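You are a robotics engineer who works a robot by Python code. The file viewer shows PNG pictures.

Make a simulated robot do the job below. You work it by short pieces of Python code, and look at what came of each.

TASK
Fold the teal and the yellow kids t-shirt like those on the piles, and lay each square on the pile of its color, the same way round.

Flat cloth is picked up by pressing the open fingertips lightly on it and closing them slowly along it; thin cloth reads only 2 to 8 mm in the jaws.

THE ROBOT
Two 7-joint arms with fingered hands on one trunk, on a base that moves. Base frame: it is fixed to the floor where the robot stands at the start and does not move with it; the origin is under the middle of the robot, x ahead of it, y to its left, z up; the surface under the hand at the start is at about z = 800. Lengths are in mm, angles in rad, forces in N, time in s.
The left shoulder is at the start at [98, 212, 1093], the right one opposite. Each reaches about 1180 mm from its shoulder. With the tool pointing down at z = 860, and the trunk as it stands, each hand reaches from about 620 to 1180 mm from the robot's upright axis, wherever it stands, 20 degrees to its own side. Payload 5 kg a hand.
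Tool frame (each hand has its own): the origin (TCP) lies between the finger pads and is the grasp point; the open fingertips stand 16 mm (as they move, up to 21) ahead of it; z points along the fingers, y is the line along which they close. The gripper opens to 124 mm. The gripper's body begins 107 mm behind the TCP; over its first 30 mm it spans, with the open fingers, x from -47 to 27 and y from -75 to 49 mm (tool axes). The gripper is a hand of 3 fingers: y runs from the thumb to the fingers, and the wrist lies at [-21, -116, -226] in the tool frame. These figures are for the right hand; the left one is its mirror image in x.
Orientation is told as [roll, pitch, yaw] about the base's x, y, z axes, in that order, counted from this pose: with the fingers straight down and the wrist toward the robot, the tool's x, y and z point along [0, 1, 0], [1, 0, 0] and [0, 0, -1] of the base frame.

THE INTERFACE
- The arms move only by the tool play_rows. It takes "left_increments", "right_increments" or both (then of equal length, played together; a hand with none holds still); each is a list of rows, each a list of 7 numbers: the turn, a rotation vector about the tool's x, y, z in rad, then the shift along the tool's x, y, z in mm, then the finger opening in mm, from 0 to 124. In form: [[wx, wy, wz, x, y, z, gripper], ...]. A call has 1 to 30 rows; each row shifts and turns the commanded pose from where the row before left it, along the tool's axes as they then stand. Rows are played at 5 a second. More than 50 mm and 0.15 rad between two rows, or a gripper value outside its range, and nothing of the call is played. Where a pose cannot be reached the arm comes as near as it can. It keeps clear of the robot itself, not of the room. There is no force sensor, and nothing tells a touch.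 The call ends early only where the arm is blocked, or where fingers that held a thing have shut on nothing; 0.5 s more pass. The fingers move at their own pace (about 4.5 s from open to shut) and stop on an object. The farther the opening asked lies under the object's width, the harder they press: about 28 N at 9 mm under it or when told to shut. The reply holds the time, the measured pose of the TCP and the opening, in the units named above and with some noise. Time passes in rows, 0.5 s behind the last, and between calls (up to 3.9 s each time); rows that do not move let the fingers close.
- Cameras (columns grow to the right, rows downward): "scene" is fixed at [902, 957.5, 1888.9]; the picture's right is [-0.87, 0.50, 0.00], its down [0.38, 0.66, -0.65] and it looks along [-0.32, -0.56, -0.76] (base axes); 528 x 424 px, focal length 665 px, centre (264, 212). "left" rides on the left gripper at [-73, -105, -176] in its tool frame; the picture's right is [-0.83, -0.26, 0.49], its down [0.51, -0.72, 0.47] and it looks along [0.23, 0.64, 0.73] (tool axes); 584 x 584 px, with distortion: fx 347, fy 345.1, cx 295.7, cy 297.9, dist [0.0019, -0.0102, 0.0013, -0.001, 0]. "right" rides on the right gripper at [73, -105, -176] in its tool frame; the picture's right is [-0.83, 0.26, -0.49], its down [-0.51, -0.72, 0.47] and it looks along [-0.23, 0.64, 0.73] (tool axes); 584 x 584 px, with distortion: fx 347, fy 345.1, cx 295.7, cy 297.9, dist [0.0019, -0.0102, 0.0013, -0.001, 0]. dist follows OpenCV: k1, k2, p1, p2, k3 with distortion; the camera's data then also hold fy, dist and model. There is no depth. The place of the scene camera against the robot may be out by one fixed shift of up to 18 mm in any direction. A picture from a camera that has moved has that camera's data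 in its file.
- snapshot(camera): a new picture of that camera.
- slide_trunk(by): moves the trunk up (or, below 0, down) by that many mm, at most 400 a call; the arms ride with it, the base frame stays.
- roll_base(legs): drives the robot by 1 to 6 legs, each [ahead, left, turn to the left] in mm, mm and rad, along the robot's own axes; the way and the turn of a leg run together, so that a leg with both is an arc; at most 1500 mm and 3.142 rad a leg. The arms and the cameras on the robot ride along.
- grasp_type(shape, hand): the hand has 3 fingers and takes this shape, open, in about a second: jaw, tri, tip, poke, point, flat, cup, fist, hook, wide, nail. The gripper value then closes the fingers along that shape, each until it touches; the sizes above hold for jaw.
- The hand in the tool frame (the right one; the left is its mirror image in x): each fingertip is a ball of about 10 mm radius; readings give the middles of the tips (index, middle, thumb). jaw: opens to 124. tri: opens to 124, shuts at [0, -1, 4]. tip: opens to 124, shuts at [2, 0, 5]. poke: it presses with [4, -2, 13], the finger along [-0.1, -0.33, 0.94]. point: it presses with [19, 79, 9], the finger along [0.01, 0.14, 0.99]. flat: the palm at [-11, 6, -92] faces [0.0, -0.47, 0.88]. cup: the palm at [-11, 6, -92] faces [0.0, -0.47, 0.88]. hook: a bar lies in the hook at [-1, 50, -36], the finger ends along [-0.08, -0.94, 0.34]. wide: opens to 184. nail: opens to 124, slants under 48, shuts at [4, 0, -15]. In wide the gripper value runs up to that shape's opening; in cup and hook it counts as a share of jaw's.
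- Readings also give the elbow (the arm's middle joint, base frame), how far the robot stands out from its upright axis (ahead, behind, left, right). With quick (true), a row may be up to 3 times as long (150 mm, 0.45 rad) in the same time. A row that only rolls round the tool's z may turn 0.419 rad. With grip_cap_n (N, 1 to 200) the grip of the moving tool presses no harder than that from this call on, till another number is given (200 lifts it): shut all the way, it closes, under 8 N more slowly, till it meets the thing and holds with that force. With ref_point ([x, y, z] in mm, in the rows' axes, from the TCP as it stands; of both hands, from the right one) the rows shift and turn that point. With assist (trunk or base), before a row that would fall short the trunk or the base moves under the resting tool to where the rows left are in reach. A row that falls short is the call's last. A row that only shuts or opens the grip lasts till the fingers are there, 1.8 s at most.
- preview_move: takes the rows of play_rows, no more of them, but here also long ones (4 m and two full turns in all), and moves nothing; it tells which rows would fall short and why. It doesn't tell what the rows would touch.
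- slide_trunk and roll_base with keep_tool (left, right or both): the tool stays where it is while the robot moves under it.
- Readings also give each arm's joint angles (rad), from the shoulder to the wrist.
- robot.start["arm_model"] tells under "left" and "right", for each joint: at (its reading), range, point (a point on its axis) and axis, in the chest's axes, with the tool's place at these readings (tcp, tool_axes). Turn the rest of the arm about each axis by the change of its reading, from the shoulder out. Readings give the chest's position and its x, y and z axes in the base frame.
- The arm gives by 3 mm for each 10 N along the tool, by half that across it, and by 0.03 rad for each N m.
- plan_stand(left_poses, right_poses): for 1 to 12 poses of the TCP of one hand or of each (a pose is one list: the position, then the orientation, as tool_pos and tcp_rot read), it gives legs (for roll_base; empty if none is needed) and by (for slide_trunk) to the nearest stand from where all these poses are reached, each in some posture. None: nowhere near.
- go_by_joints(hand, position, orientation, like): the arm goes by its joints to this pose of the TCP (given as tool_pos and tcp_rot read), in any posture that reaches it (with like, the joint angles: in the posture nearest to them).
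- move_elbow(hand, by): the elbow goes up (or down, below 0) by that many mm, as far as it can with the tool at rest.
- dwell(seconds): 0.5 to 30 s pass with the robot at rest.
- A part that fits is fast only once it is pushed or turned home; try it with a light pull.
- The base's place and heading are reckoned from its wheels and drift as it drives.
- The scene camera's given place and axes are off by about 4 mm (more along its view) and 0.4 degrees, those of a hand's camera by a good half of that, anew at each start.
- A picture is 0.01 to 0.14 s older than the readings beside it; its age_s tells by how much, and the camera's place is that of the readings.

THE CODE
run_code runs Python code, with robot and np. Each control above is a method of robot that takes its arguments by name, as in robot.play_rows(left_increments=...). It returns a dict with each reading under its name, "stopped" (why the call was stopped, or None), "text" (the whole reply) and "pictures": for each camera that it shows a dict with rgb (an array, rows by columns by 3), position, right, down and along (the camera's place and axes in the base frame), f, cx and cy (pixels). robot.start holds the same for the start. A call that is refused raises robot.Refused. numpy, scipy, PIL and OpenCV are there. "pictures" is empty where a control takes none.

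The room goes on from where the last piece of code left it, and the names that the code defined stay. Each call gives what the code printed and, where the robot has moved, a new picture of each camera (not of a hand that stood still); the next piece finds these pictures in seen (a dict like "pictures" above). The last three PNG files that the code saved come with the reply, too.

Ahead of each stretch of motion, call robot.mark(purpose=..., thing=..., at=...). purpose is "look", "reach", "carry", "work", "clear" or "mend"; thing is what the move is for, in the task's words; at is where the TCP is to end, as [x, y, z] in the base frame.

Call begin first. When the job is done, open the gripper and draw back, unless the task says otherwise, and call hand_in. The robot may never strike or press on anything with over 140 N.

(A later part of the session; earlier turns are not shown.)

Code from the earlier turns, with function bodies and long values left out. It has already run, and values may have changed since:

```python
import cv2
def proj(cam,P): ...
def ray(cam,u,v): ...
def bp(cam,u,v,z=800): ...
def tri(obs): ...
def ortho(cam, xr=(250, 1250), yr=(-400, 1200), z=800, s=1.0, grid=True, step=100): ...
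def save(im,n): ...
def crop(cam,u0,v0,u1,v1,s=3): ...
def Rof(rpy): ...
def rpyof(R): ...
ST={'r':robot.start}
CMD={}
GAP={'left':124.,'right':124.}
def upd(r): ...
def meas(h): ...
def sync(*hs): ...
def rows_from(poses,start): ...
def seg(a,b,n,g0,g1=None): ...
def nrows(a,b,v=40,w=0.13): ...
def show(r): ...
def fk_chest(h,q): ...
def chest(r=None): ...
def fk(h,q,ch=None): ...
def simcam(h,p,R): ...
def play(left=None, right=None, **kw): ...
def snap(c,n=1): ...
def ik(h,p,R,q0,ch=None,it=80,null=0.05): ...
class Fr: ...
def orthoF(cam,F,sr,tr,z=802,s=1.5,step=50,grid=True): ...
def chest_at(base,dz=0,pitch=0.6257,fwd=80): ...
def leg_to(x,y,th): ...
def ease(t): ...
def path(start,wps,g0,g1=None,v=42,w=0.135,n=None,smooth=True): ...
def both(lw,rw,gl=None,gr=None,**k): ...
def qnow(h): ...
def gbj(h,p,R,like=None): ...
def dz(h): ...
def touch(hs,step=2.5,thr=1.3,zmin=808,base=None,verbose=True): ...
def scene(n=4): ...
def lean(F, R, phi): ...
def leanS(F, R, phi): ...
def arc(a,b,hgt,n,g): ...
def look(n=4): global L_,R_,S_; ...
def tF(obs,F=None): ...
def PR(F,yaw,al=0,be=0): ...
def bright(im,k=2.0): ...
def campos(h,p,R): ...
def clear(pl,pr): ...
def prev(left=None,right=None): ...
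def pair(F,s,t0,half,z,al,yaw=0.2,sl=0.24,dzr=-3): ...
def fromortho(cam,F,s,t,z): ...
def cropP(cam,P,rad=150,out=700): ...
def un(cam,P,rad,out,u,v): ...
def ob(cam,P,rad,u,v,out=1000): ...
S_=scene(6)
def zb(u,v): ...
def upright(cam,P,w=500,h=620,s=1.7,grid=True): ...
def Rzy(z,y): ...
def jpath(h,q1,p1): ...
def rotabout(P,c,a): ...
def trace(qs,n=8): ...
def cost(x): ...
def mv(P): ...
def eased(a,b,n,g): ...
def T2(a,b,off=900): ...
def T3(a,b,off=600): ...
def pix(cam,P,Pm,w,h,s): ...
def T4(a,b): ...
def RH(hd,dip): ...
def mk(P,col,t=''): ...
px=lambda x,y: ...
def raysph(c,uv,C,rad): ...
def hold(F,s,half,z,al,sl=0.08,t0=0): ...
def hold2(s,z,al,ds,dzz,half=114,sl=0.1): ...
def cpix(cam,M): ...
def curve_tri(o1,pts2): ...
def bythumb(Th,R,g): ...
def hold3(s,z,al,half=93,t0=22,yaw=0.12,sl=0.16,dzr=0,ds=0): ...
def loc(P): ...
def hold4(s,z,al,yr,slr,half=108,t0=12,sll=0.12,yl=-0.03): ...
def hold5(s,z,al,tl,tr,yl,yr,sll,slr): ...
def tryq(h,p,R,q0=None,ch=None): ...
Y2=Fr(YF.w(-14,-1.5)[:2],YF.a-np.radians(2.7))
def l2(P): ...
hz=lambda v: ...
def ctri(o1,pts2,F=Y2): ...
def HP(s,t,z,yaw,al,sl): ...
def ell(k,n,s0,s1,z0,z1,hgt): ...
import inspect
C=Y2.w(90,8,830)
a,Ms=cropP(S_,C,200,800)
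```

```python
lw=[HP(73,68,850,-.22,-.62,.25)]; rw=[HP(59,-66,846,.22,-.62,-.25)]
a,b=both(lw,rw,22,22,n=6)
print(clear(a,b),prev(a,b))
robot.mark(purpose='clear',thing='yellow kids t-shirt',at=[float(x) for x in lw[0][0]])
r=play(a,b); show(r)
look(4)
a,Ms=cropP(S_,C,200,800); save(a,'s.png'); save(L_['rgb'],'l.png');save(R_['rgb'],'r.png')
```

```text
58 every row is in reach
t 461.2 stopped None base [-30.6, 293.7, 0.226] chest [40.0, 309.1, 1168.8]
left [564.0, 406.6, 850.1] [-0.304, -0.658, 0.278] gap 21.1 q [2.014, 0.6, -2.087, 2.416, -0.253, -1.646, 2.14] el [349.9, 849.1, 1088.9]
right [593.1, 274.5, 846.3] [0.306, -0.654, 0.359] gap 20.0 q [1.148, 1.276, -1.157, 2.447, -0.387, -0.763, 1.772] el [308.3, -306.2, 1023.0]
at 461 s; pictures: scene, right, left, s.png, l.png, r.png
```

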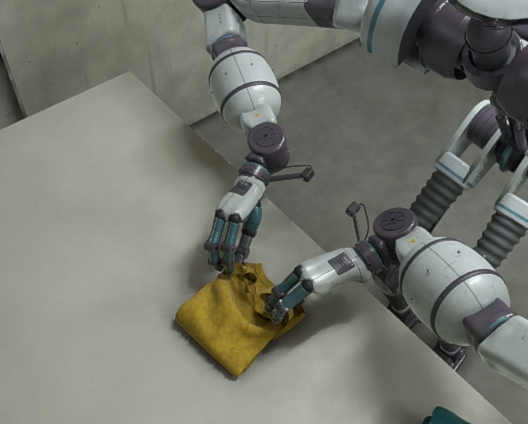

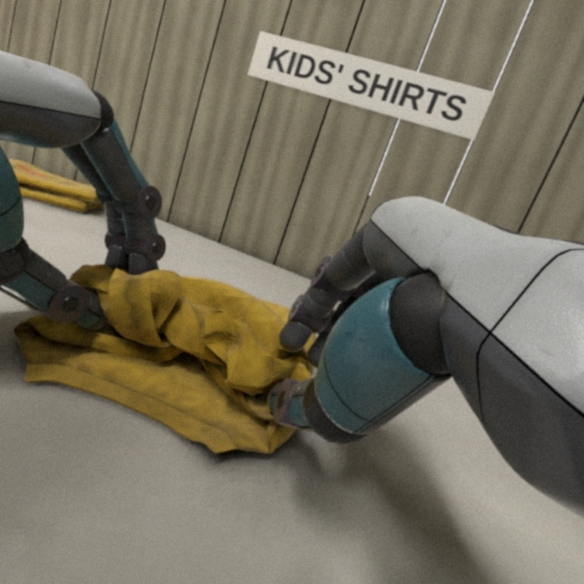

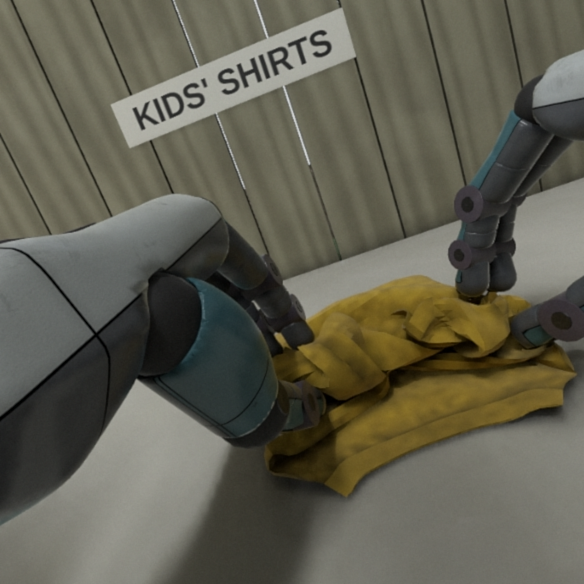

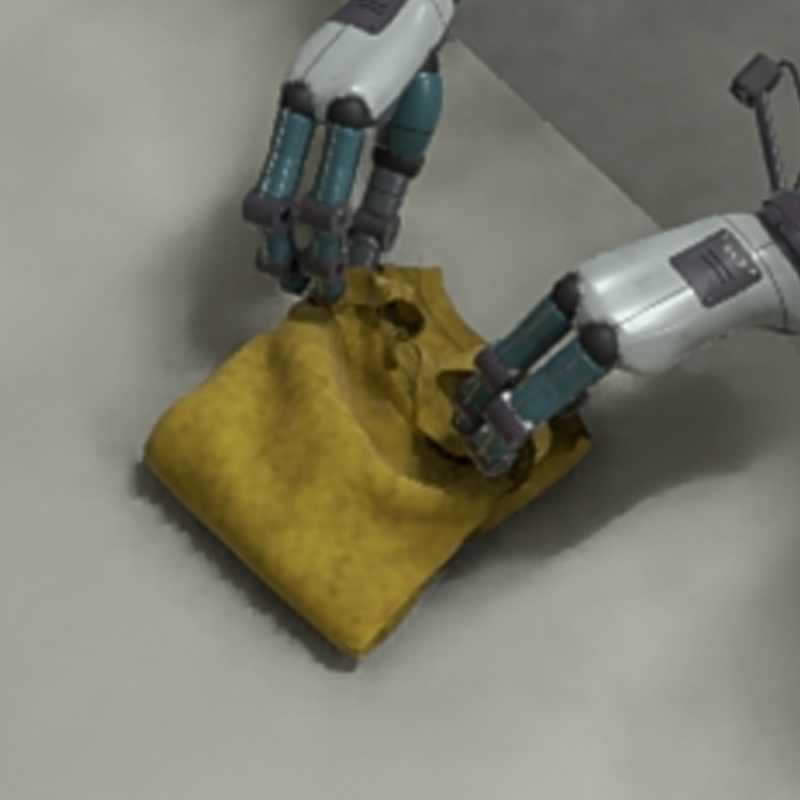

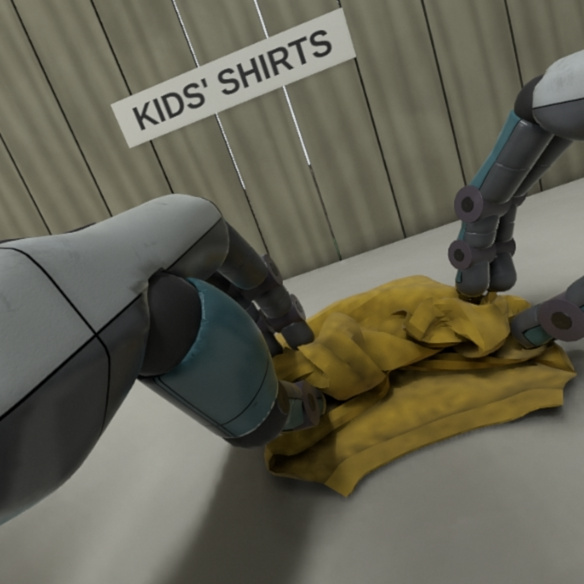

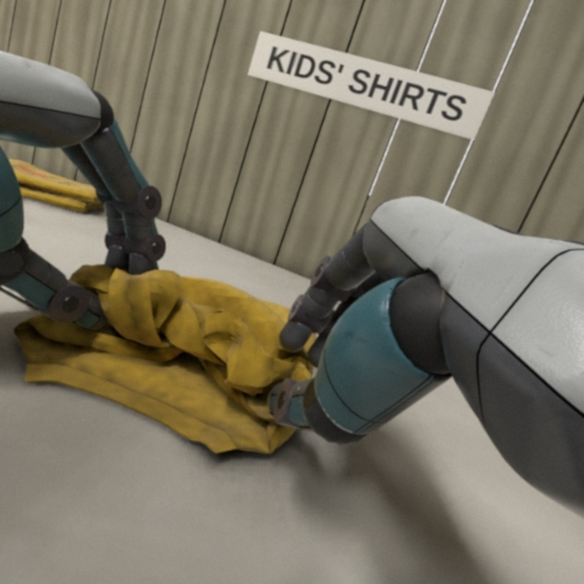

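```python
lw=[HP(55,67,848,-.22,-.48,.25),HP(28,66,846,-.22,-.40,.25)]; rw=[HP(42,-62,844,.22,-.48,-.25),HP(16,-58,842,.22,-.40,-.25)]
a,b=both(lw,rw,20,20,n=8)
print(clear(a,b),prev(a,b))
robot.mark(purpose='work',thing='yellow kids t-shirt',at=[float(x) for x in lw[-1][0]])
r=play(a,b); show(r)
look(4)
a,Ms=cropP(S_,C,200,800); save(a,'s.png')
```

```text
64 right hand would fall short: row 8 (row 8: joint 4 at its end (1 is at the shoulder); short by 9.0 mm and 0.017 rad; the last pose is in reach with the trunk moved by 50.0 mm; with assist the robot looks for a place from which the rows are in reach)
t 463.4 stopped None base [-30.5, 293.7, 0.226] chest [40.0, 309.1, 1169.4]
left [521.8, 390.8, 846.2] [-0.272, -0.444, 0.209] gap 20.4 q [2.044, 0.62, -2.026, 2.498, 0.003, -1.574, 2.107] el [345.8, 856.0, 1105.0]
right [558.4, 270.0, 842.8] [0.269, -0.466, 0.426] gap 20.0 q [1.257, 1.314, -1.201, 2.512, -0.019, -0.787, 1.552] el [312.0, -311.0, 1048.9]
at 466 s; pictures: scene, right, left, s.png
```

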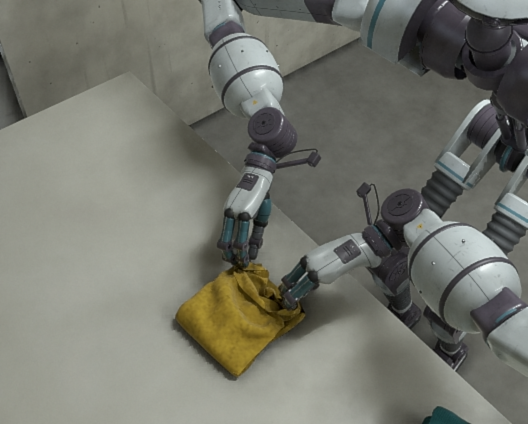

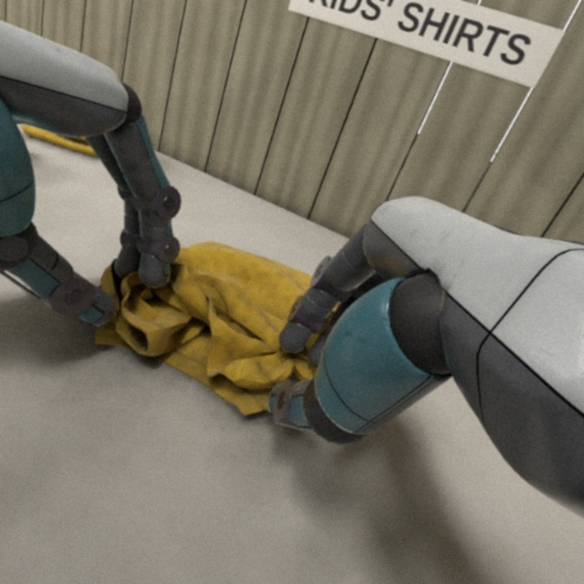

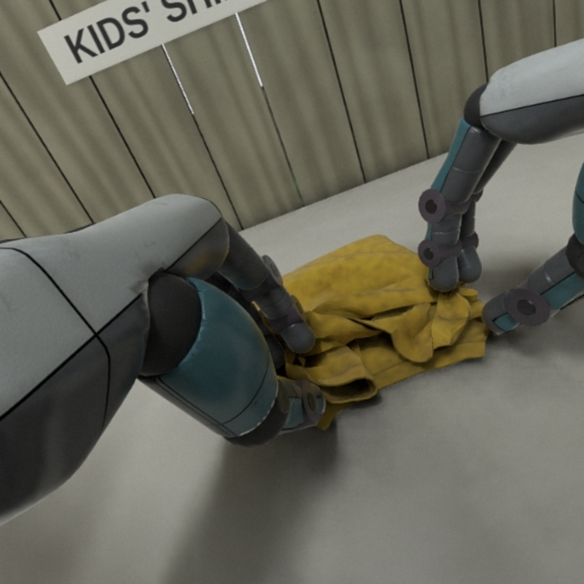

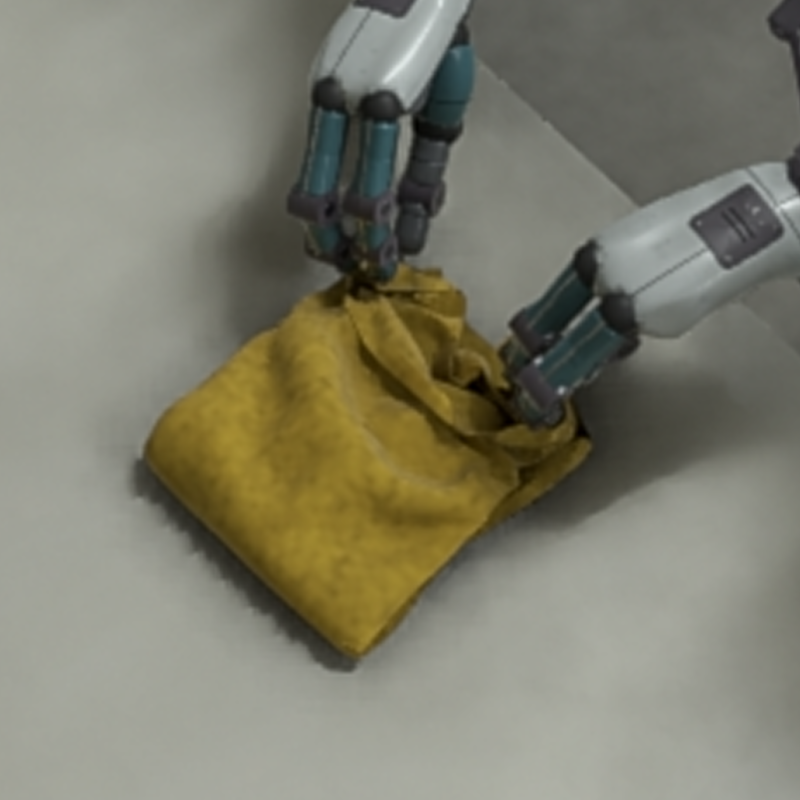

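```python
sync('right')
C2=Y2.w(45,5,840)
a,Ml=cropP(L_,C2,95,900); save(bright(a,1.5),'l.png'); a,Mr=cropP(R_,C2,95,900); save(bright(a,1.5),'r.png')
a,Ms=cropP(S_,C2,110,900); save(bright(a,1.3),'s.png')
print(l2(CMD['left'][0]),l2(CMD['right'][0]))
```

```text
[ 28.  66. 846.] [ 23.6 -59.  842.8]
at 466 s; pictures: l.png, r.png, s.png
```

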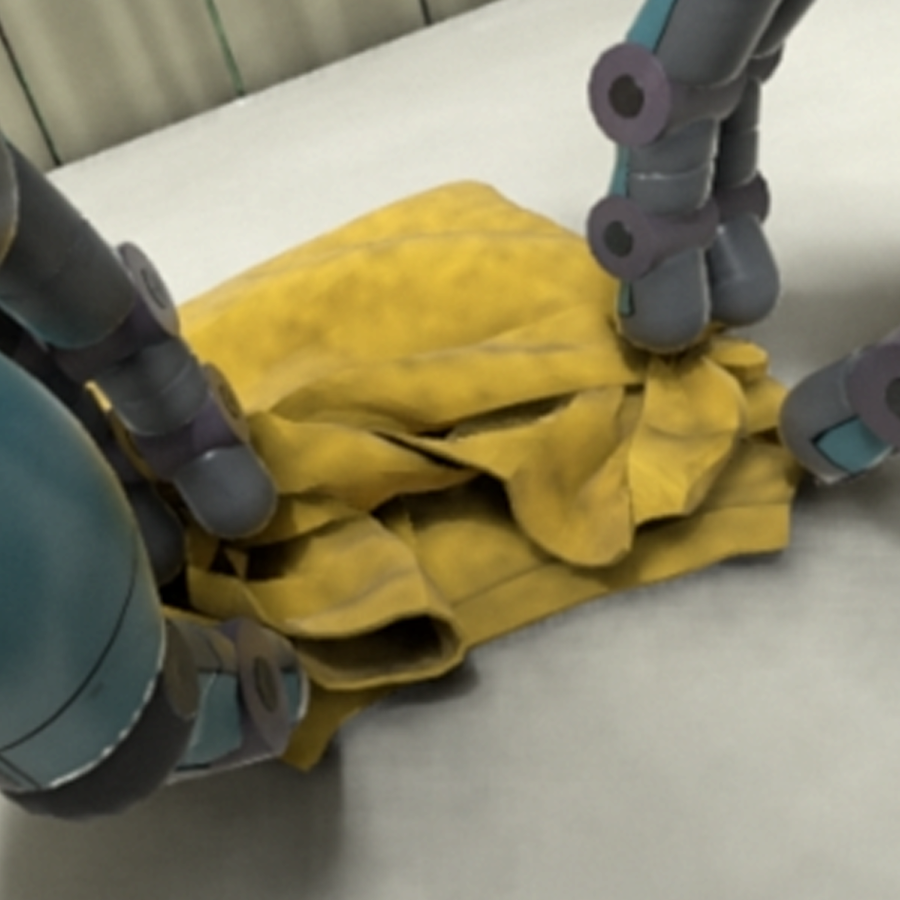

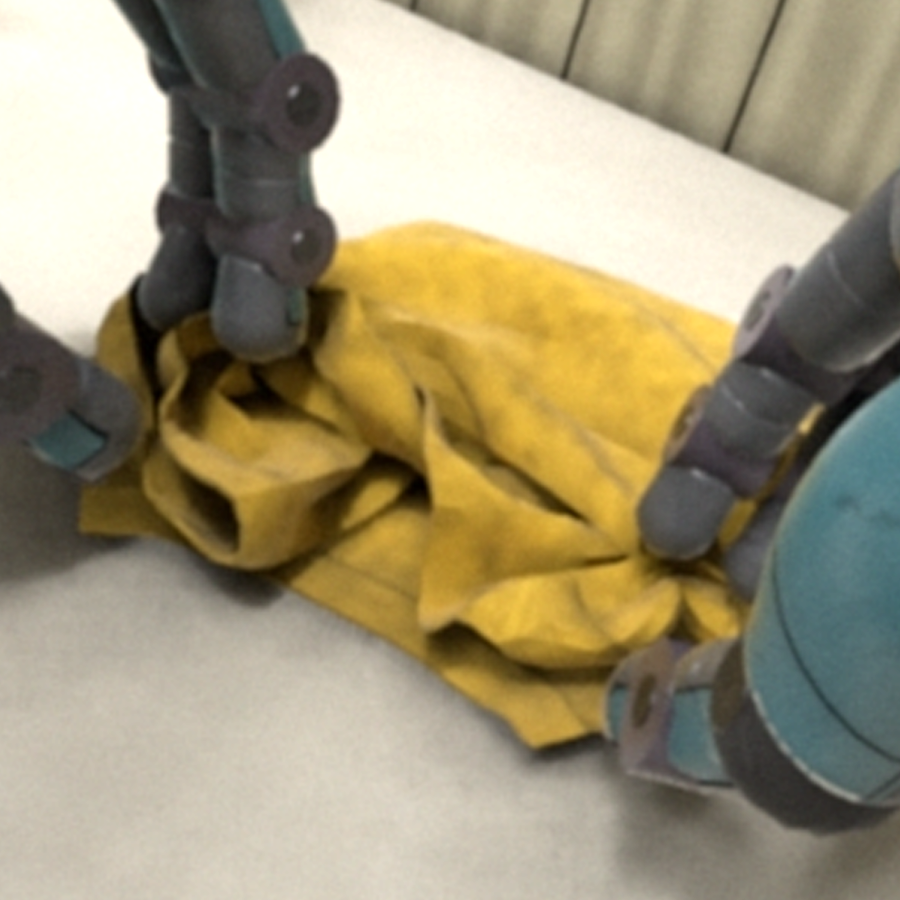

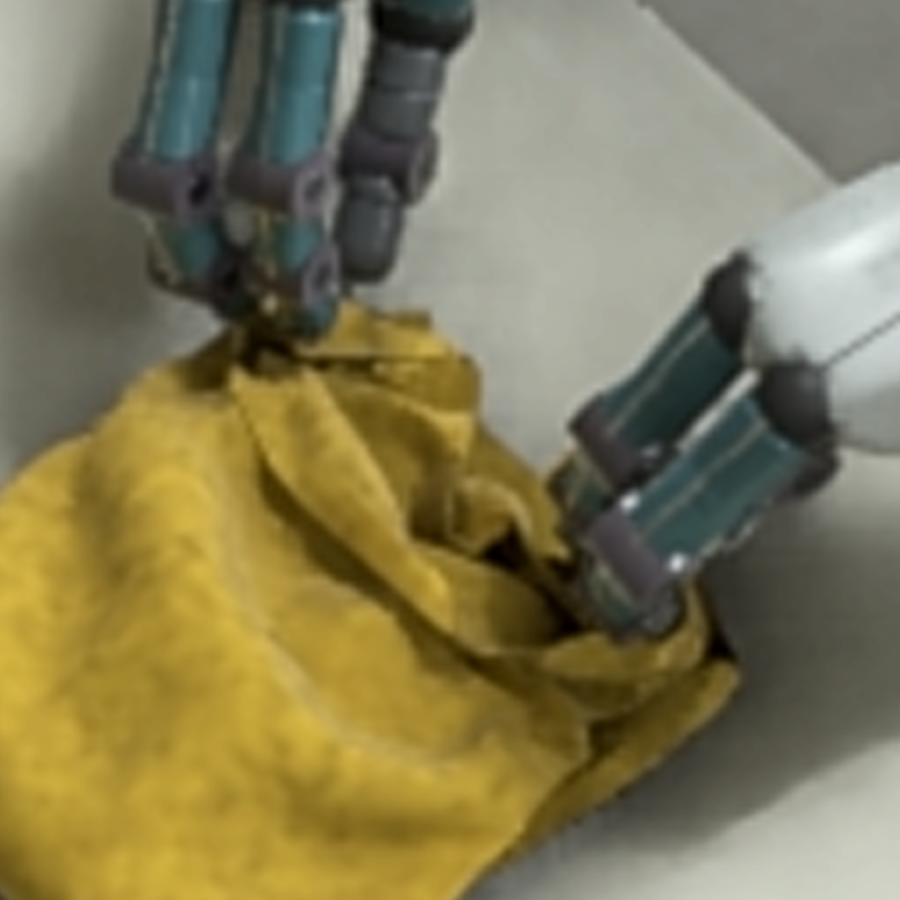

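```python
lw=[HP(26,66,875,-.22,-.40,.25),HP(50,80,925,-.22,-.25,.27),HP(110,95,960,-.22,-.05,.28)]; rw=[HP(24,-59,872,.22,-.42,-.25),HP(50,-72,922,.22,-.25,-.27),HP(110,-85,957,.22,-.05,-.28)]
a,b=both(lw,rw,40,40,v=25)
print(len(a),clear(a,b),prev(a,b))
robot.mark(purpose='clear',thing='yellow kids t-shirt',at=[float(x) for x in lw[-1][0]])
r=play(a,b); show(r)
look(4)
C=Y2.w(105,8,835)
a,Ml=cropP(L_,C,135,900); save(bright(a,1.4),'l.png'); a,Mr=cropP(R_,C,135,900); save(bright(a,1.4),'r.png')
a,Ms=cropP(S_,C,150,900); save(bright(a,1.3),'s.png')
```

```text
7 65 left hand would fall short: row 1, 2 (row 1: joint 4 at its end (1 is at the shoulder); short by 10.0 mm and 0.0 rad; another posture of the arm reaches the last pose; with assist the robot looks for a place from which the rows are in reach)
right hand would fall short: row 1, 2 (row 1: joint 4 at its end (1 is at the shoulder); short by 21.0 mm and 0.0 rad; another posture of the arm reaches the last pose; with assist the robot looks for a place from which the rows are in reach)
t 467.8 stopped None base [-30.6, 293.7, 0.226] chest [39.7, 309.0, 1169.3]
left [521.4, 389.3, 858.7] [-0.272, -0.444, 0.208] gap 22.2 q [2.07, 0.616, -2.016, 2.51, 0.037, -1.58, 2.108] el [349.0, 854.9, 1116.0]
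right [559.4, 269.4, 845.0] [0.269, -0.466, 0.426] gap 21.5 q [1.262, 1.316, -1.199, 2.512, -0.01, -0.785, 1.55] el [312.0, -312.1, 1049.9]
at 468 s; pictures: scene, left, l.png, r.png, s.png
```

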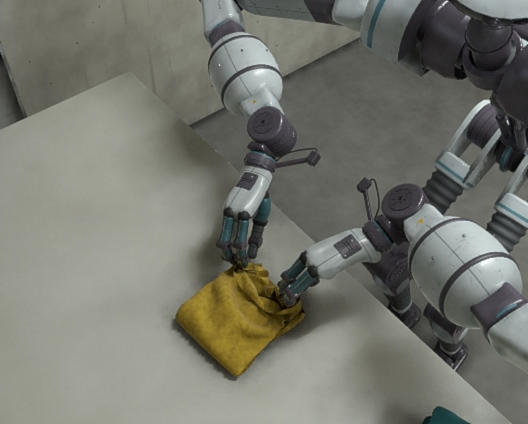

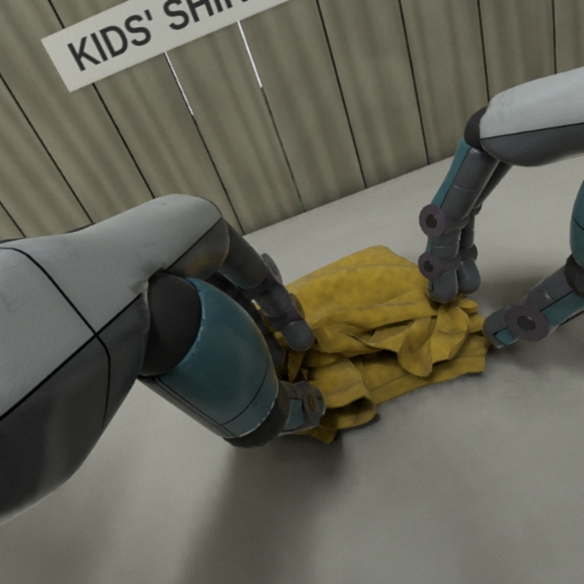

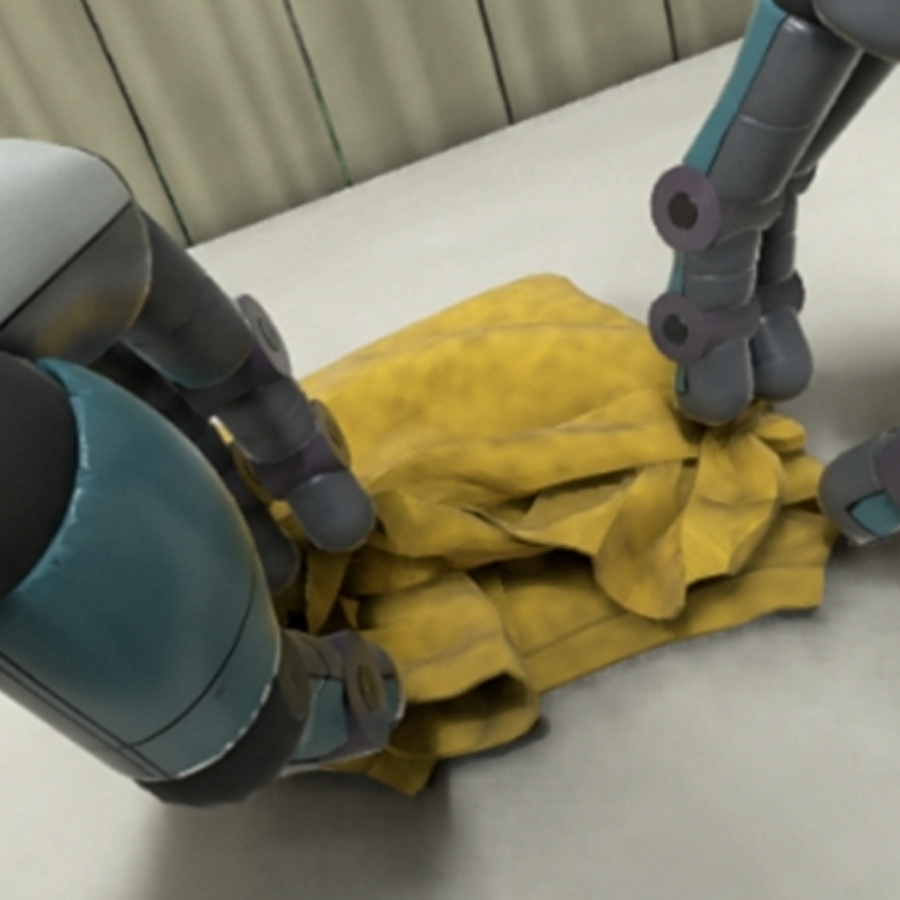

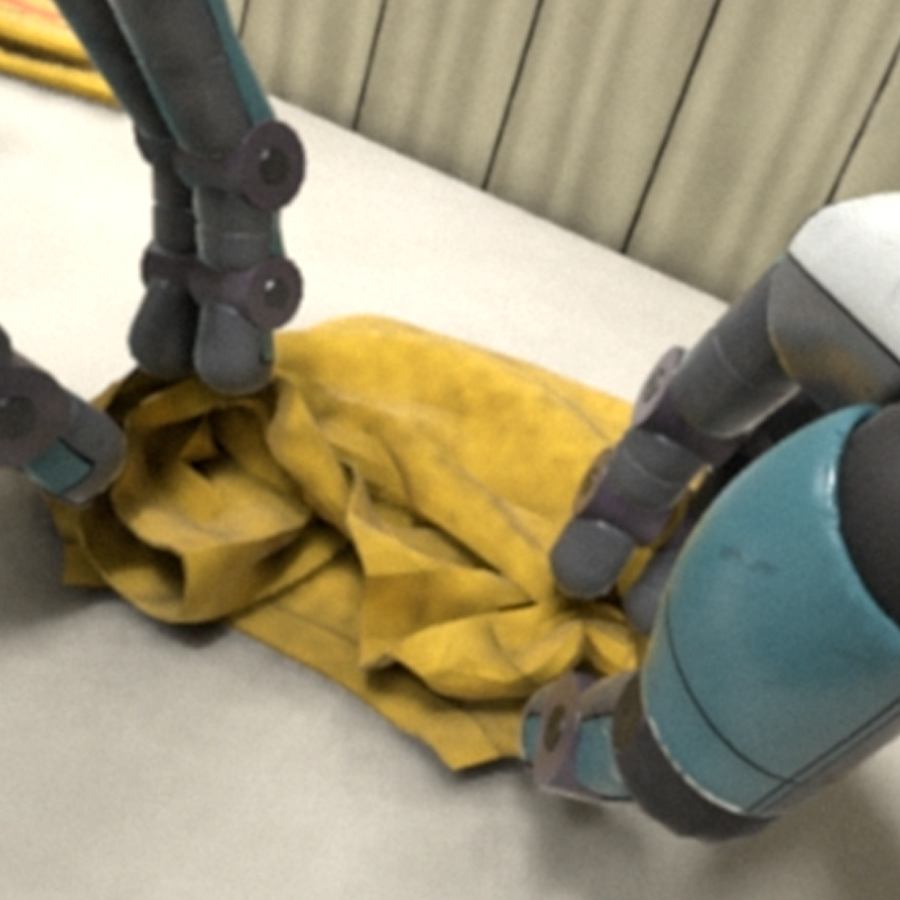

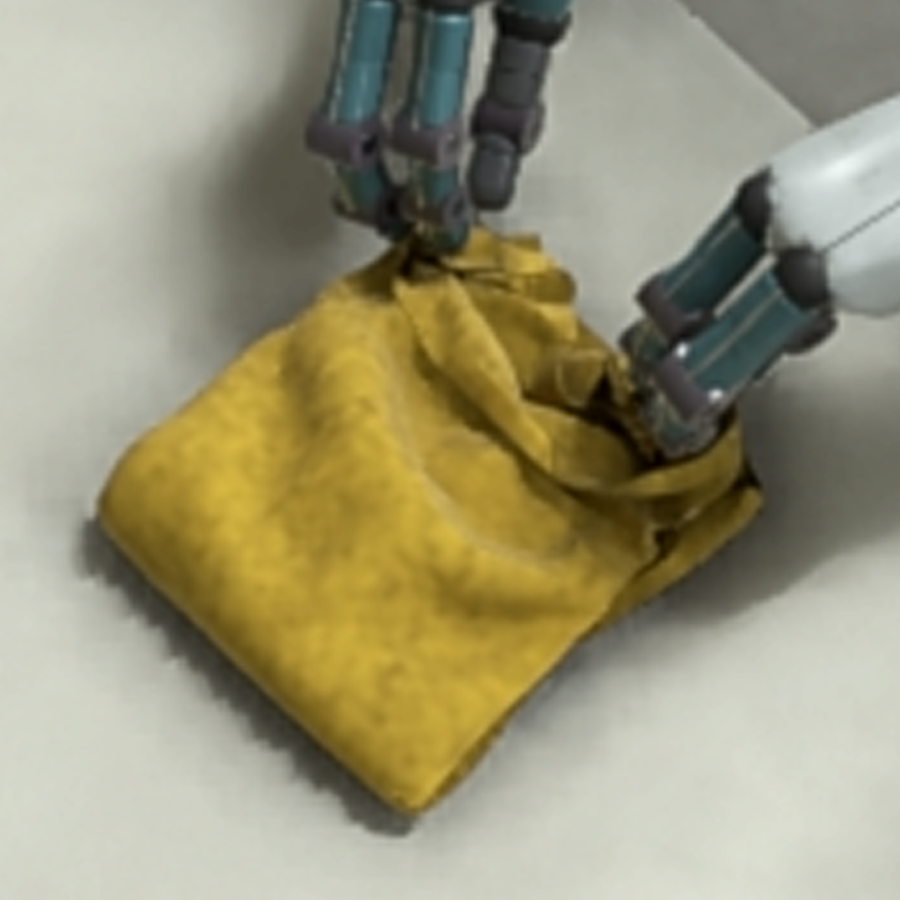

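```python
print(ST['r']['text'][:600])
sync(); GAP['left']=22; GAP['right']=22
robot.mark(purpose='clear',thing='yellow kids t-shirt',at=[float(x) for x in CMD['left'][0]+[0,0,60]])
r=upd(robot.slide_trunk(by=60)); show(r); sync()
def ok(a=None,b=None):
    t=prev(a,b); 
    if not t.startswith('every'): print('PREVIEW:',t)
    return t.startswith('every')
lw=[HP(60,82,935,-.22,-.27,.27),HP(110,95,960,-.22,-.05,.28)]; rw=[HP(62,-75,925,.22,-.27,-.27),HP(110,-85,957,.22,-.05,-.28)]
a,b=both(lw,rw,40,40,v=30)
print(len(a),clear(a,b))
if ok(a,b):
    robot.mark(purpose='reach',thing='yellow kids t-shirt',at=[float(x) for x in lw[-1][0]])
    r=play(a,b); show(r)
look(4)
C=Y2.w(105,8,835)
a,Ml=cropP(L_,C,135,900); save(bright(a,1.4),'l.png'); a,Mr=cropP(R_,C,135,900); save(bright(a,1.4),'r.png')
a,Ms=cropP(S_,C,150,900); save(bright(a,1.3),'s.png')
```

```text
clock: 467.8
left_tool_pos: [521.4, 389.3, 858.7]
left_tcp_rot: [-0.272, -0.444, 0.208]
left_finger_gap: 22.2
left_shape: jaw
left_fingertips: [[-8.1, 20.6, 5.0], [15.0, 20.6, 4.8], [-0.4, -22.0, 4.2]]
left_joint angles: [2.07, 0.616, -2.016, 2.51, 0.037, -1.58, 2.108]
left_elbow: [349.0, 854.9, 1116.0]
left hand out of reach, approached as far as the arm can: row 1 (row 1: joint 4 at its end (1 is at the shoulder); short by 10.0 mm and 0.0 rad)
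right_tool_pos: [559.4, 269.4, 845.0]
right_tcp_rot: [0.269, -0.466, 0.426]
right_finger_gap: 21.5
right_shape: jaw
right_fingertips: [[8.0, 20.7, 5.3
t 469.9 stopped None base [-30.7, 293.8, 0.226] chest [29.1, 307.3, 1225.9]
left [520.7, 390.9, 918.7] [-0.272, -0.445, 0.209] gap 22.6 q [0.979, 0.555, -0.984, 2.496, -0.141, -1.511, 1.187] el [154.0, 785.0, 850.0]
right [559.1, 270.1, 904.7] [0.276, -0.468, 0.426] gap 21.5 q [0.651, 1.141, -0.55, 2.492, 0.218, -0.801, 1.166] el [251.1, -298.1, 1007.1]
4 93
t 471.2 stopped None base [-30.5, 293.7, 0.226] chest [30.2, 306.8, 1226.6]
left [593.4, 442.4, 959.8] [-0.271, -0.105, 0.124] gap 38.5 q [1.211, 0.553, -0.742, 2.279, 0.548, -1.6, 1.049] el [233.1, 808.2, 915.0]
right [649.7, 272.5, 955.7] [0.272, -0.103, 0.52] gap 37.4 q [1.213, 1.044, -0.698, 2.204, 1.026, -1.117, 0.747] el [371.1, -244.0, 1036.1]
at 471 s; pictures: scene, right, left, l.png, r.png, s.png
```

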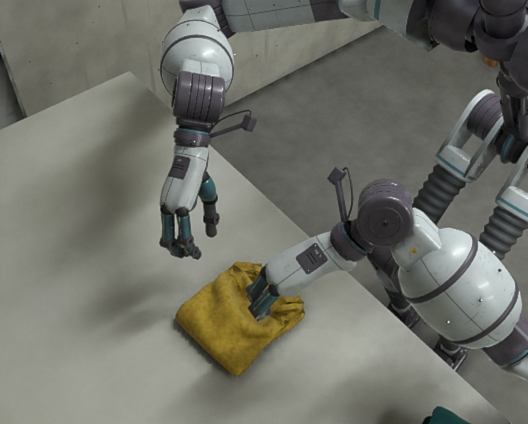

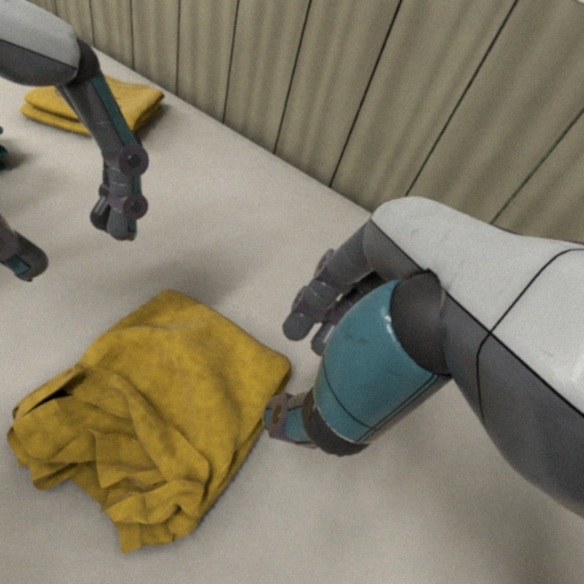

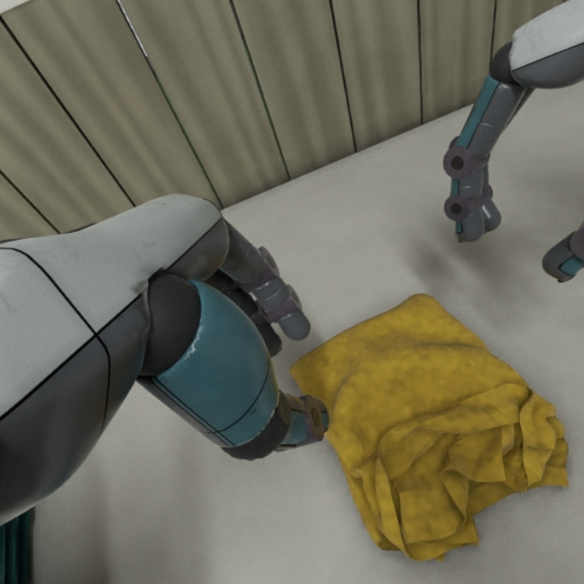

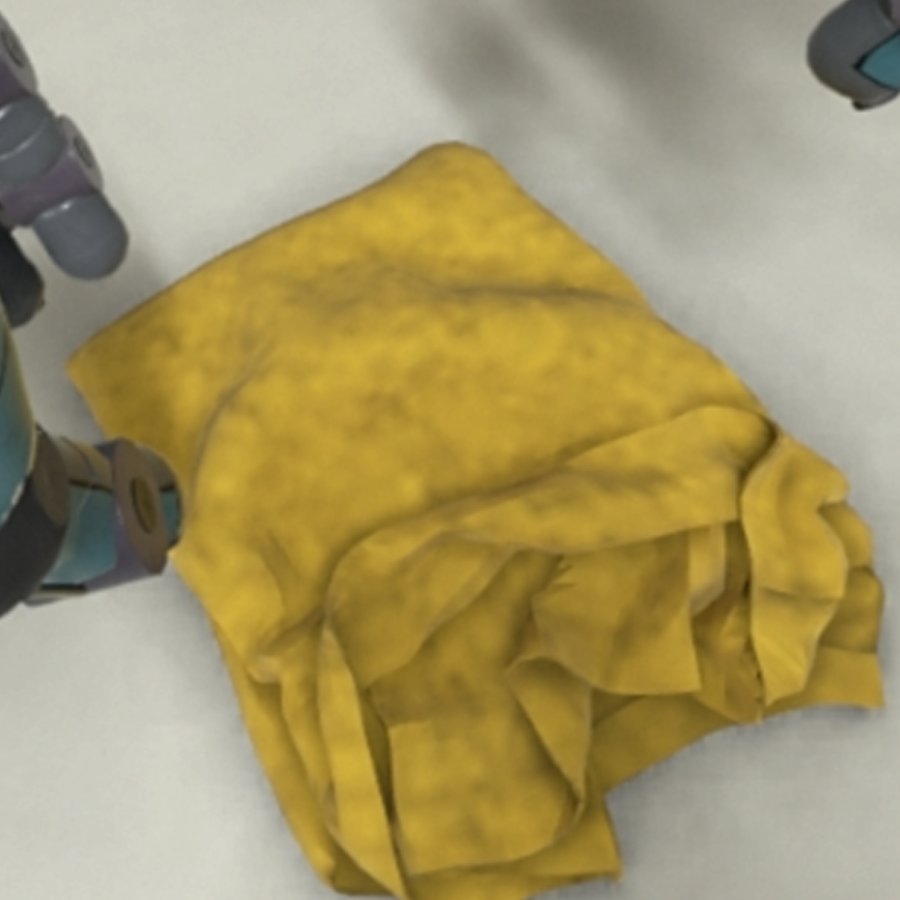

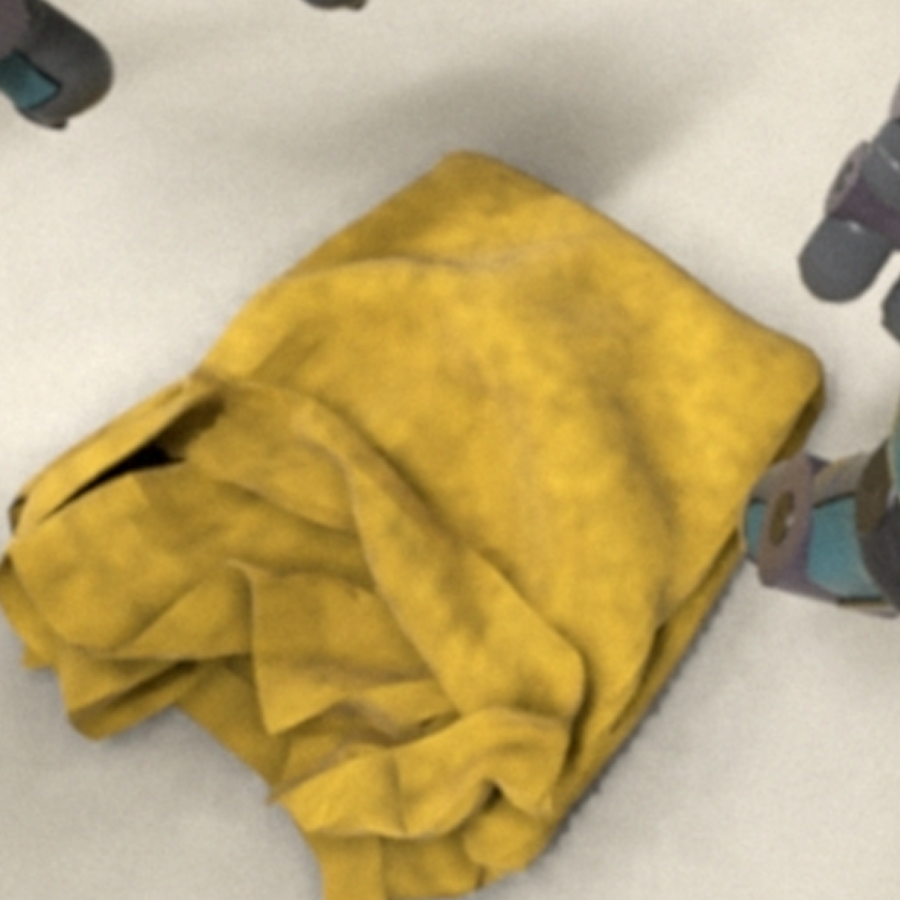

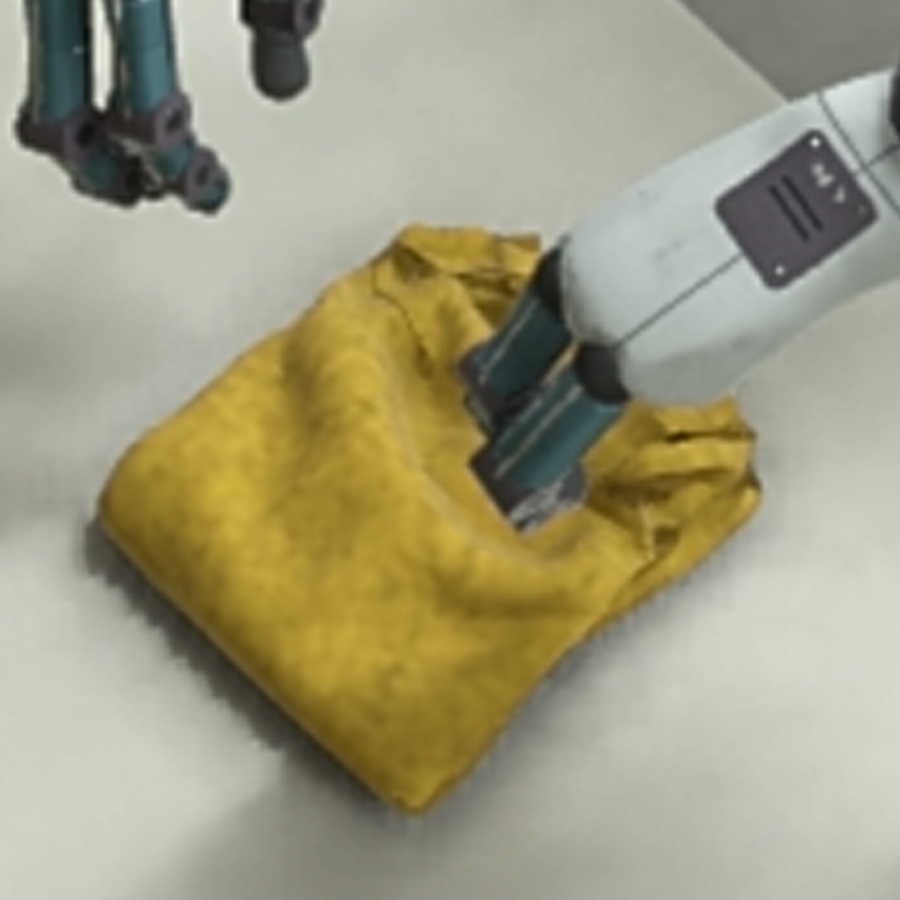

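```python
look(8)
print(l2(L_['position']),l2(R_['position']))
def sweep(c1,c2,F,sr,tr,zs,s=1.0,win=15):
    def g(c,z):
        im=orthoF(c,F,sr,tr,z,s,grid=False).astype(np.float32)
        y=np.log(im[...,0]+im[...,1]+8)
        return cv2.GaussianBlur(y,(0,0),0.9)-cv2.GaussianBlur(y,(0,0),6)
    sc=[]
    for z in zs:
        a,b=g(c1,z),g(c2,z); G=lambda x:cv2.GaussianBlur(x,(0,0),win/2.5)
        sc.append(G(a*b)/np.sqrt(G(a*a)*G(b*b)+1e-9))
    sc=np.array(sc); return np.array(zs)[sc.argmax(0)],sc.max(0)
sr=(-20,240);tr=(-110,130)
Z,Q=sweep(L_,R_,Y2,sr,tr,np.arange(796,890,2.))
np.set_printoptions(linewidth=200)
print('t   ',list(range(100,-91,-15)))
for s in range(220,-11,-10):
    print(s,' '.join(('%4d'%(Z[sr[1]-s,tr[1]-t]-801) if Q[sr[1]-s,tr[1]-t]>0.5 else '   .') for t in range(100,-91,-15)))
save(np.hstack([bright(orthoF(c,Y2,sr,tr,835,2.2),1.4) for c in (L_,R_)]),'o.png')
```

```text
[ -16.1   94.  1136.1] [ -14.9  -88.7 1132.5]
t    [100, 85, 70, 55, 40, 25, 10, -5, -20, -35, -50, -65, -80]
220    .    .   21   21   11   31   49   39   37   27    9    .    .
210    .    .   25   27   25   35   47   49   45   37   17   33   31
200    .    .   27   29   29   35   53   51   49   45   29   37   33
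190   65   33   29   29   33   37   59   53   53   43   39   37   33
180    .   35   27   29   37   41   41   59   39   41   43    .   31
170    .   79   27   31   37   45   41   41   39   41   41   27   27
160   85    .    .   33    .   47   47   77   41   41   41   27    .
150    .   21   77   39   47   51   51   49   45   43   39   27    .
140    .   23   23   43   47   51   53   53   51   45   41   75   27
130    .   27   31   33   33   37   49   53   53   47   43    .    .
120    .    .   31   27   31   33   35   53   53   49   43    .    9
110    .    .   31   27   31   33   31   29   49   49   45    .   61
100    .   27   29   27   33   33   31   27   29   49   45    .    .
90   -1   -5    .    .   39   41   35   31   35   37   39   31   29
80   -1    .    .   41   35   41   39   37   37   37   37   35    .
70    .    .   41   39   33   31   35   37   37   35   37   35    .
60    .   37   39    .   27   27   25   31   31   33   35    .    .
50    .   35   37    .   29   27   23   27   31   31   33    .    .
40    .    .   35   31   29   25   19   27   31   31   33    .    .
30    .    .    .   27   29   21   19   27   27   29   29    .    .
20    .    .   -5    .   29   21   21    5   27   25   73    .    .
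10    .    .   -5   -3    .    1    1    5   23    .   -5    .    .
0    .    .   -5   -1    7    5    3    5    1   -5    .    .    .
-10   -5   -5   -5    3    7   11    1    1   -1   -3   -5    .    .
at 471 s; pictures: o.png
```

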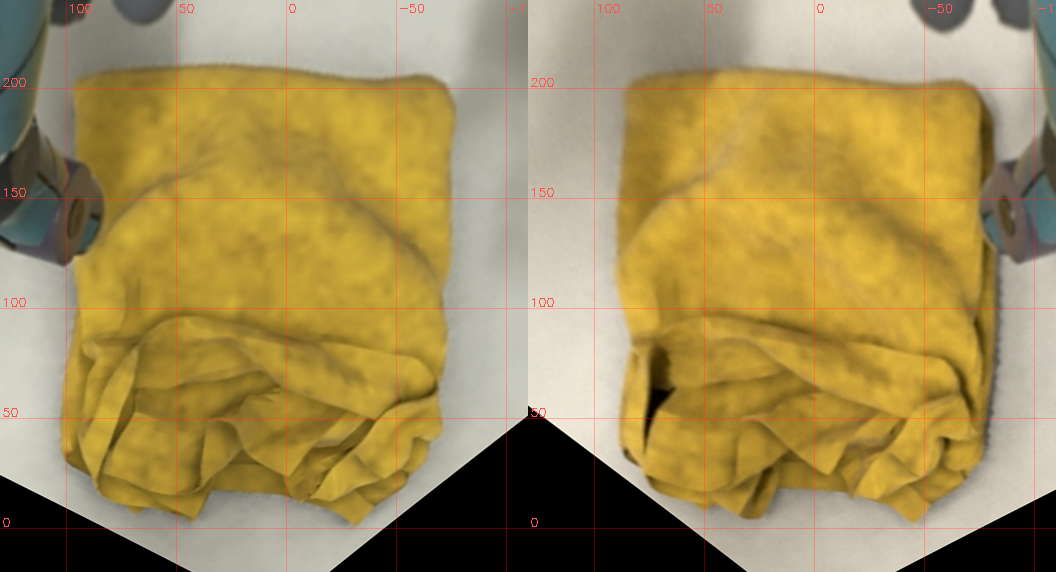

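```python
for Lp in [(205,66,826,-.2,.1,.24),(205,66,826,-.3,.1,.3),(205,66,826,-.4,.05,.35)]:
  for (yw,al,sl) in [(.38,-.3,-.44),(.3,-.45,-.35),(.5,-.3,-.3),(.2,-.5,-.3),(.6,-.2,-.2)]:
    pl=[HP(*Lp)]; pr=[HP(s,10,848,yw,al,sl) for s in (110,80,50,15)]
    print(Lp,(yw,al,sl),clear(pl,pr))
show(ST['r'])
print(proj(S_,Y2.w(210,8,820)))
save(np.hstack([bright(orthoF(S_,Y2,sr,tr,z,2.2),1.3) for z in (805,830)]),'o.png')
```

```text
(205, 66, 826, -0.2, 0.1, 0.24) (0.38, -0.3, -0.44) 55
(205, 66, 826, -0.2, 0.1, 0.24) (0.3, -0.45, -0.35) 55
(205, 66, 826, -0.2, 0.1, 0.24) (0.5, -0.3, -0.3) 55
(205, 66, 826, -0.2, 0.1, 0.24) (0.2, -0.5, -0.3) 56
(205, 66, 826, -0.2, 0.1, 0.24) (0.6, -0.2, -0.2) 46
(205, 66, 826, -0.3, 0.1, 0.3) (0.38, -0.3, -0.44) 60
(205, 66, 826, -0.3, 0.1, 0.3) (0.3, -0.45, -0.35) 61
(205, 66, 826, -0.3, 0.1, 0.3) (0.5, -0.3, -0.3) 60
(205, 66, 826, -0.3, 0.1, 0.3) (0.2, -0.5, -0.3) 61
(205, 66, 826, -0.3, 0.1, 0.3) (0.6, -0.2, -0.2) 54
(205, 66, 826, -0.4, 0.05, 0.35) (0.38, -0.3, -0.44) 61
(205, 66, 826, -0.4, 0.05, 0.35) (0.3, -0.45, -0.35) 61
(205, 66, 826, -0.4, 0.05, 0.35) (0.5, -0.3, -0.3) 61
(205, 66, 826, -0.4, 0.05, 0.35) (0.2, -0.5, -0.3) 62
(205, 66, 826, -0.4, 0.05, 0.35) (0.6, -0.2, -0.2) 59
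t 471.2 stopped None base [-30.5, 293.7, 0.226] chest [30.2, 306.8, 1226.6]
left [593.4, 442.4, 959.8] [-0.271, -0.105, 0.124] gap 38.5 q [1.211, 0.553, -0.742, 2.279, 0.548, -1.6, 1.049] el [233.1, 808.2, 915.0]
right [649.7, 272.5, 955.7] [0.272, -0.103, 0.52] gap 37.4 q [1.213, 1.044, -0.698, 2.204, 1.026, -1.117, 0.747] el [371.1, -244.0, 1036.1]
[204.30734768 346.54015054]
at 471 s; pictures: o.png
```

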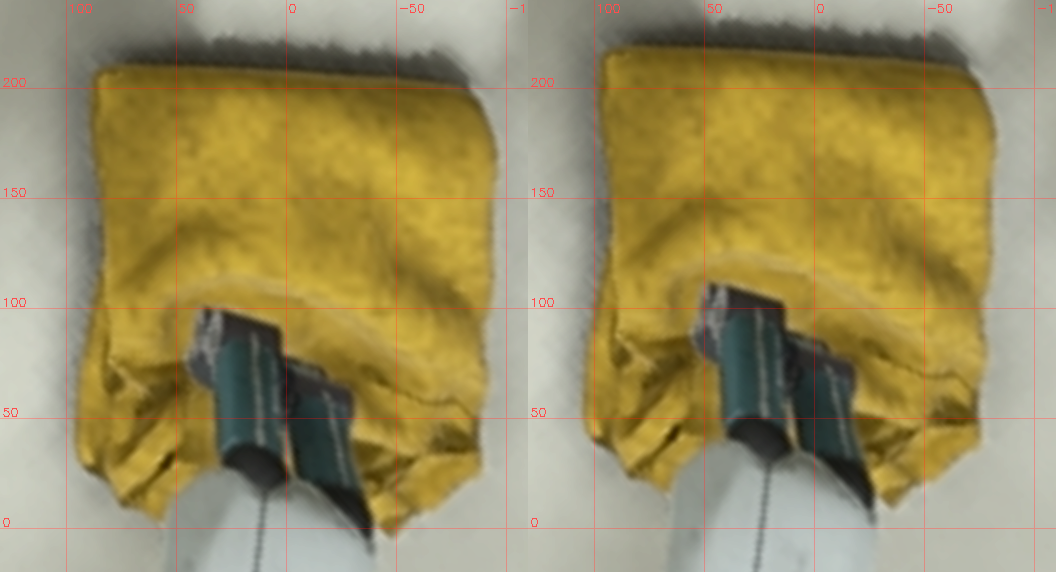

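```python
robot.mark(purpose='reach',thing='yellow kids t-shirt',at=[float(x) for x in Y2.w(197,68,850)])
r=upd(robot.move_elbow(hand='left',by=220)); show(r)
lw=[HP(175,76,895,-.2,.05,.22),HP(197,68,850,-.2,.1,.2)]; rw=[HP(108,-45,925,.3,-.15,-.3),HP(106,14,868,.35,-.25,-.25)]
a,b=both(lw,rw,40,0,v=25)
print(len(a),clear(a,b))
print(prev(a,b))
print(prev(None,b+path(b[-1],[HP(106,14,846,.35,-.25,-.25),HP(15,14,842,.35,-.25,-.25)],0,v=20)))
```

```text
t 473.5 stopped None base [-30.6, 293.7, 0.226] chest [30.3, 307.1, 1225.4]
left [593.0, 442.8, 959.7] [-0.274, -0.112, 0.126] gap 38.9 q [1.843, 0.813, -1.463, 2.283, 0.695, -1.248, 1.532] el [263.9, 910.1, 1138.1]
right [649.3, 272.6, 956.5] [0.272, -0.106, 0.518] gap 37.7 q [1.213, 1.044, -0.695, 2.208, 1.023, -1.115, 0.75] el [371.1, -244.0, 1036.1]
6 44
every row is in reach
Traceback (most recent call last):
  File "code191", line 7, in <module>
    print(prev(None,b+path(b[-1],[HP(106,14,846,.35,-.25,-.25),HP(15,14,842,.35,-.25,-.25)],0,v=20)))
                      ~~~~^^^^^^^^^^^^^^^^^^^^^^^^^^^^^^^^^^^^^^^^^^^^^^^^^^^^^^^^^^^^^^^^^^^^^^^^^
  File "code11", line 16, in path
    rr=np.array(rows_from(out,start))
                ~~~~~~~~~^^^^^^^^^^^
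  File "code4", line 17, in rows_from
    p,R=start; rows=[]
    ^^^
ValueError: too many values to unpack (expected 2)
at 473 s; pictures: scene
```

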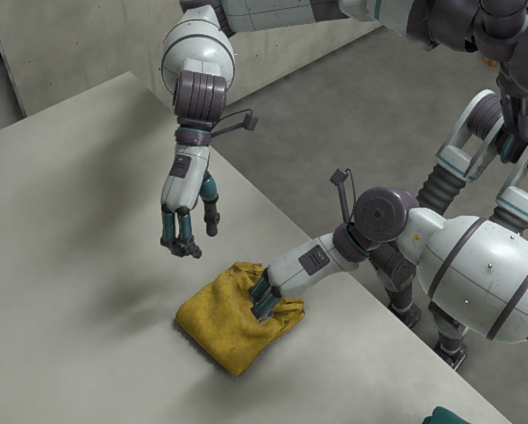

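```python
lw=[HP(175,76,895,-.2,.05,.22),HP(197,68,850,-.2,.1,.2)]; rw=[HP(112,-50,925,.3,-.18,-.32),HP(116,14,872,.35,-.25,-.25)]
a,b=both(lw,rw,40,0,v=22)
print(len(a),clear(a,b))
print(prev(None,b+path(b[-1][:2],[HP(116,14,846,.35,-.25,-.25),HP(15,14,842,.35,-.25,-.25)],0,v=20)))
if ok(a,b) and clear(a,b)>38:
    r=play(a,b); show(r)
look(4)
a,Ml=cropP(L_,Y2.w(150,20,830),120,900); save(bright(a,1.4),'l.png'); a,Mr=cropP(R_,Y2.w(120,20,830),120,900); save(bright(a,1.4),'r.png')
a,Ms=cropP(S_,C,150,900); save(bright(a,1.3),'s.png')
```

```text
7 40
every row is in reach
t 475.3 stopped None base [-30.5, 293.7, 0.226] chest [29.8, 307.0, 1226.5]
left [684.4, 444.1, 849.8] [-0.193, 0.062, 0.105] gap 38.9 q [1.794, 0.644, -1.534, 1.899, 0.817, -1.143, 1.328] el [320.0, 857.0, 1106.0]
right [623.3, 368.1, 870.8] [0.244, -0.319, 0.597] gap 0.0 q [1.023, 0.869, -0.778, 2.227, 0.571, -0.923, 0.794] el [353.0, -193.9, 945.0]
at 478 s; pictures: scene, right, left, l.png, r.png, s.png
```

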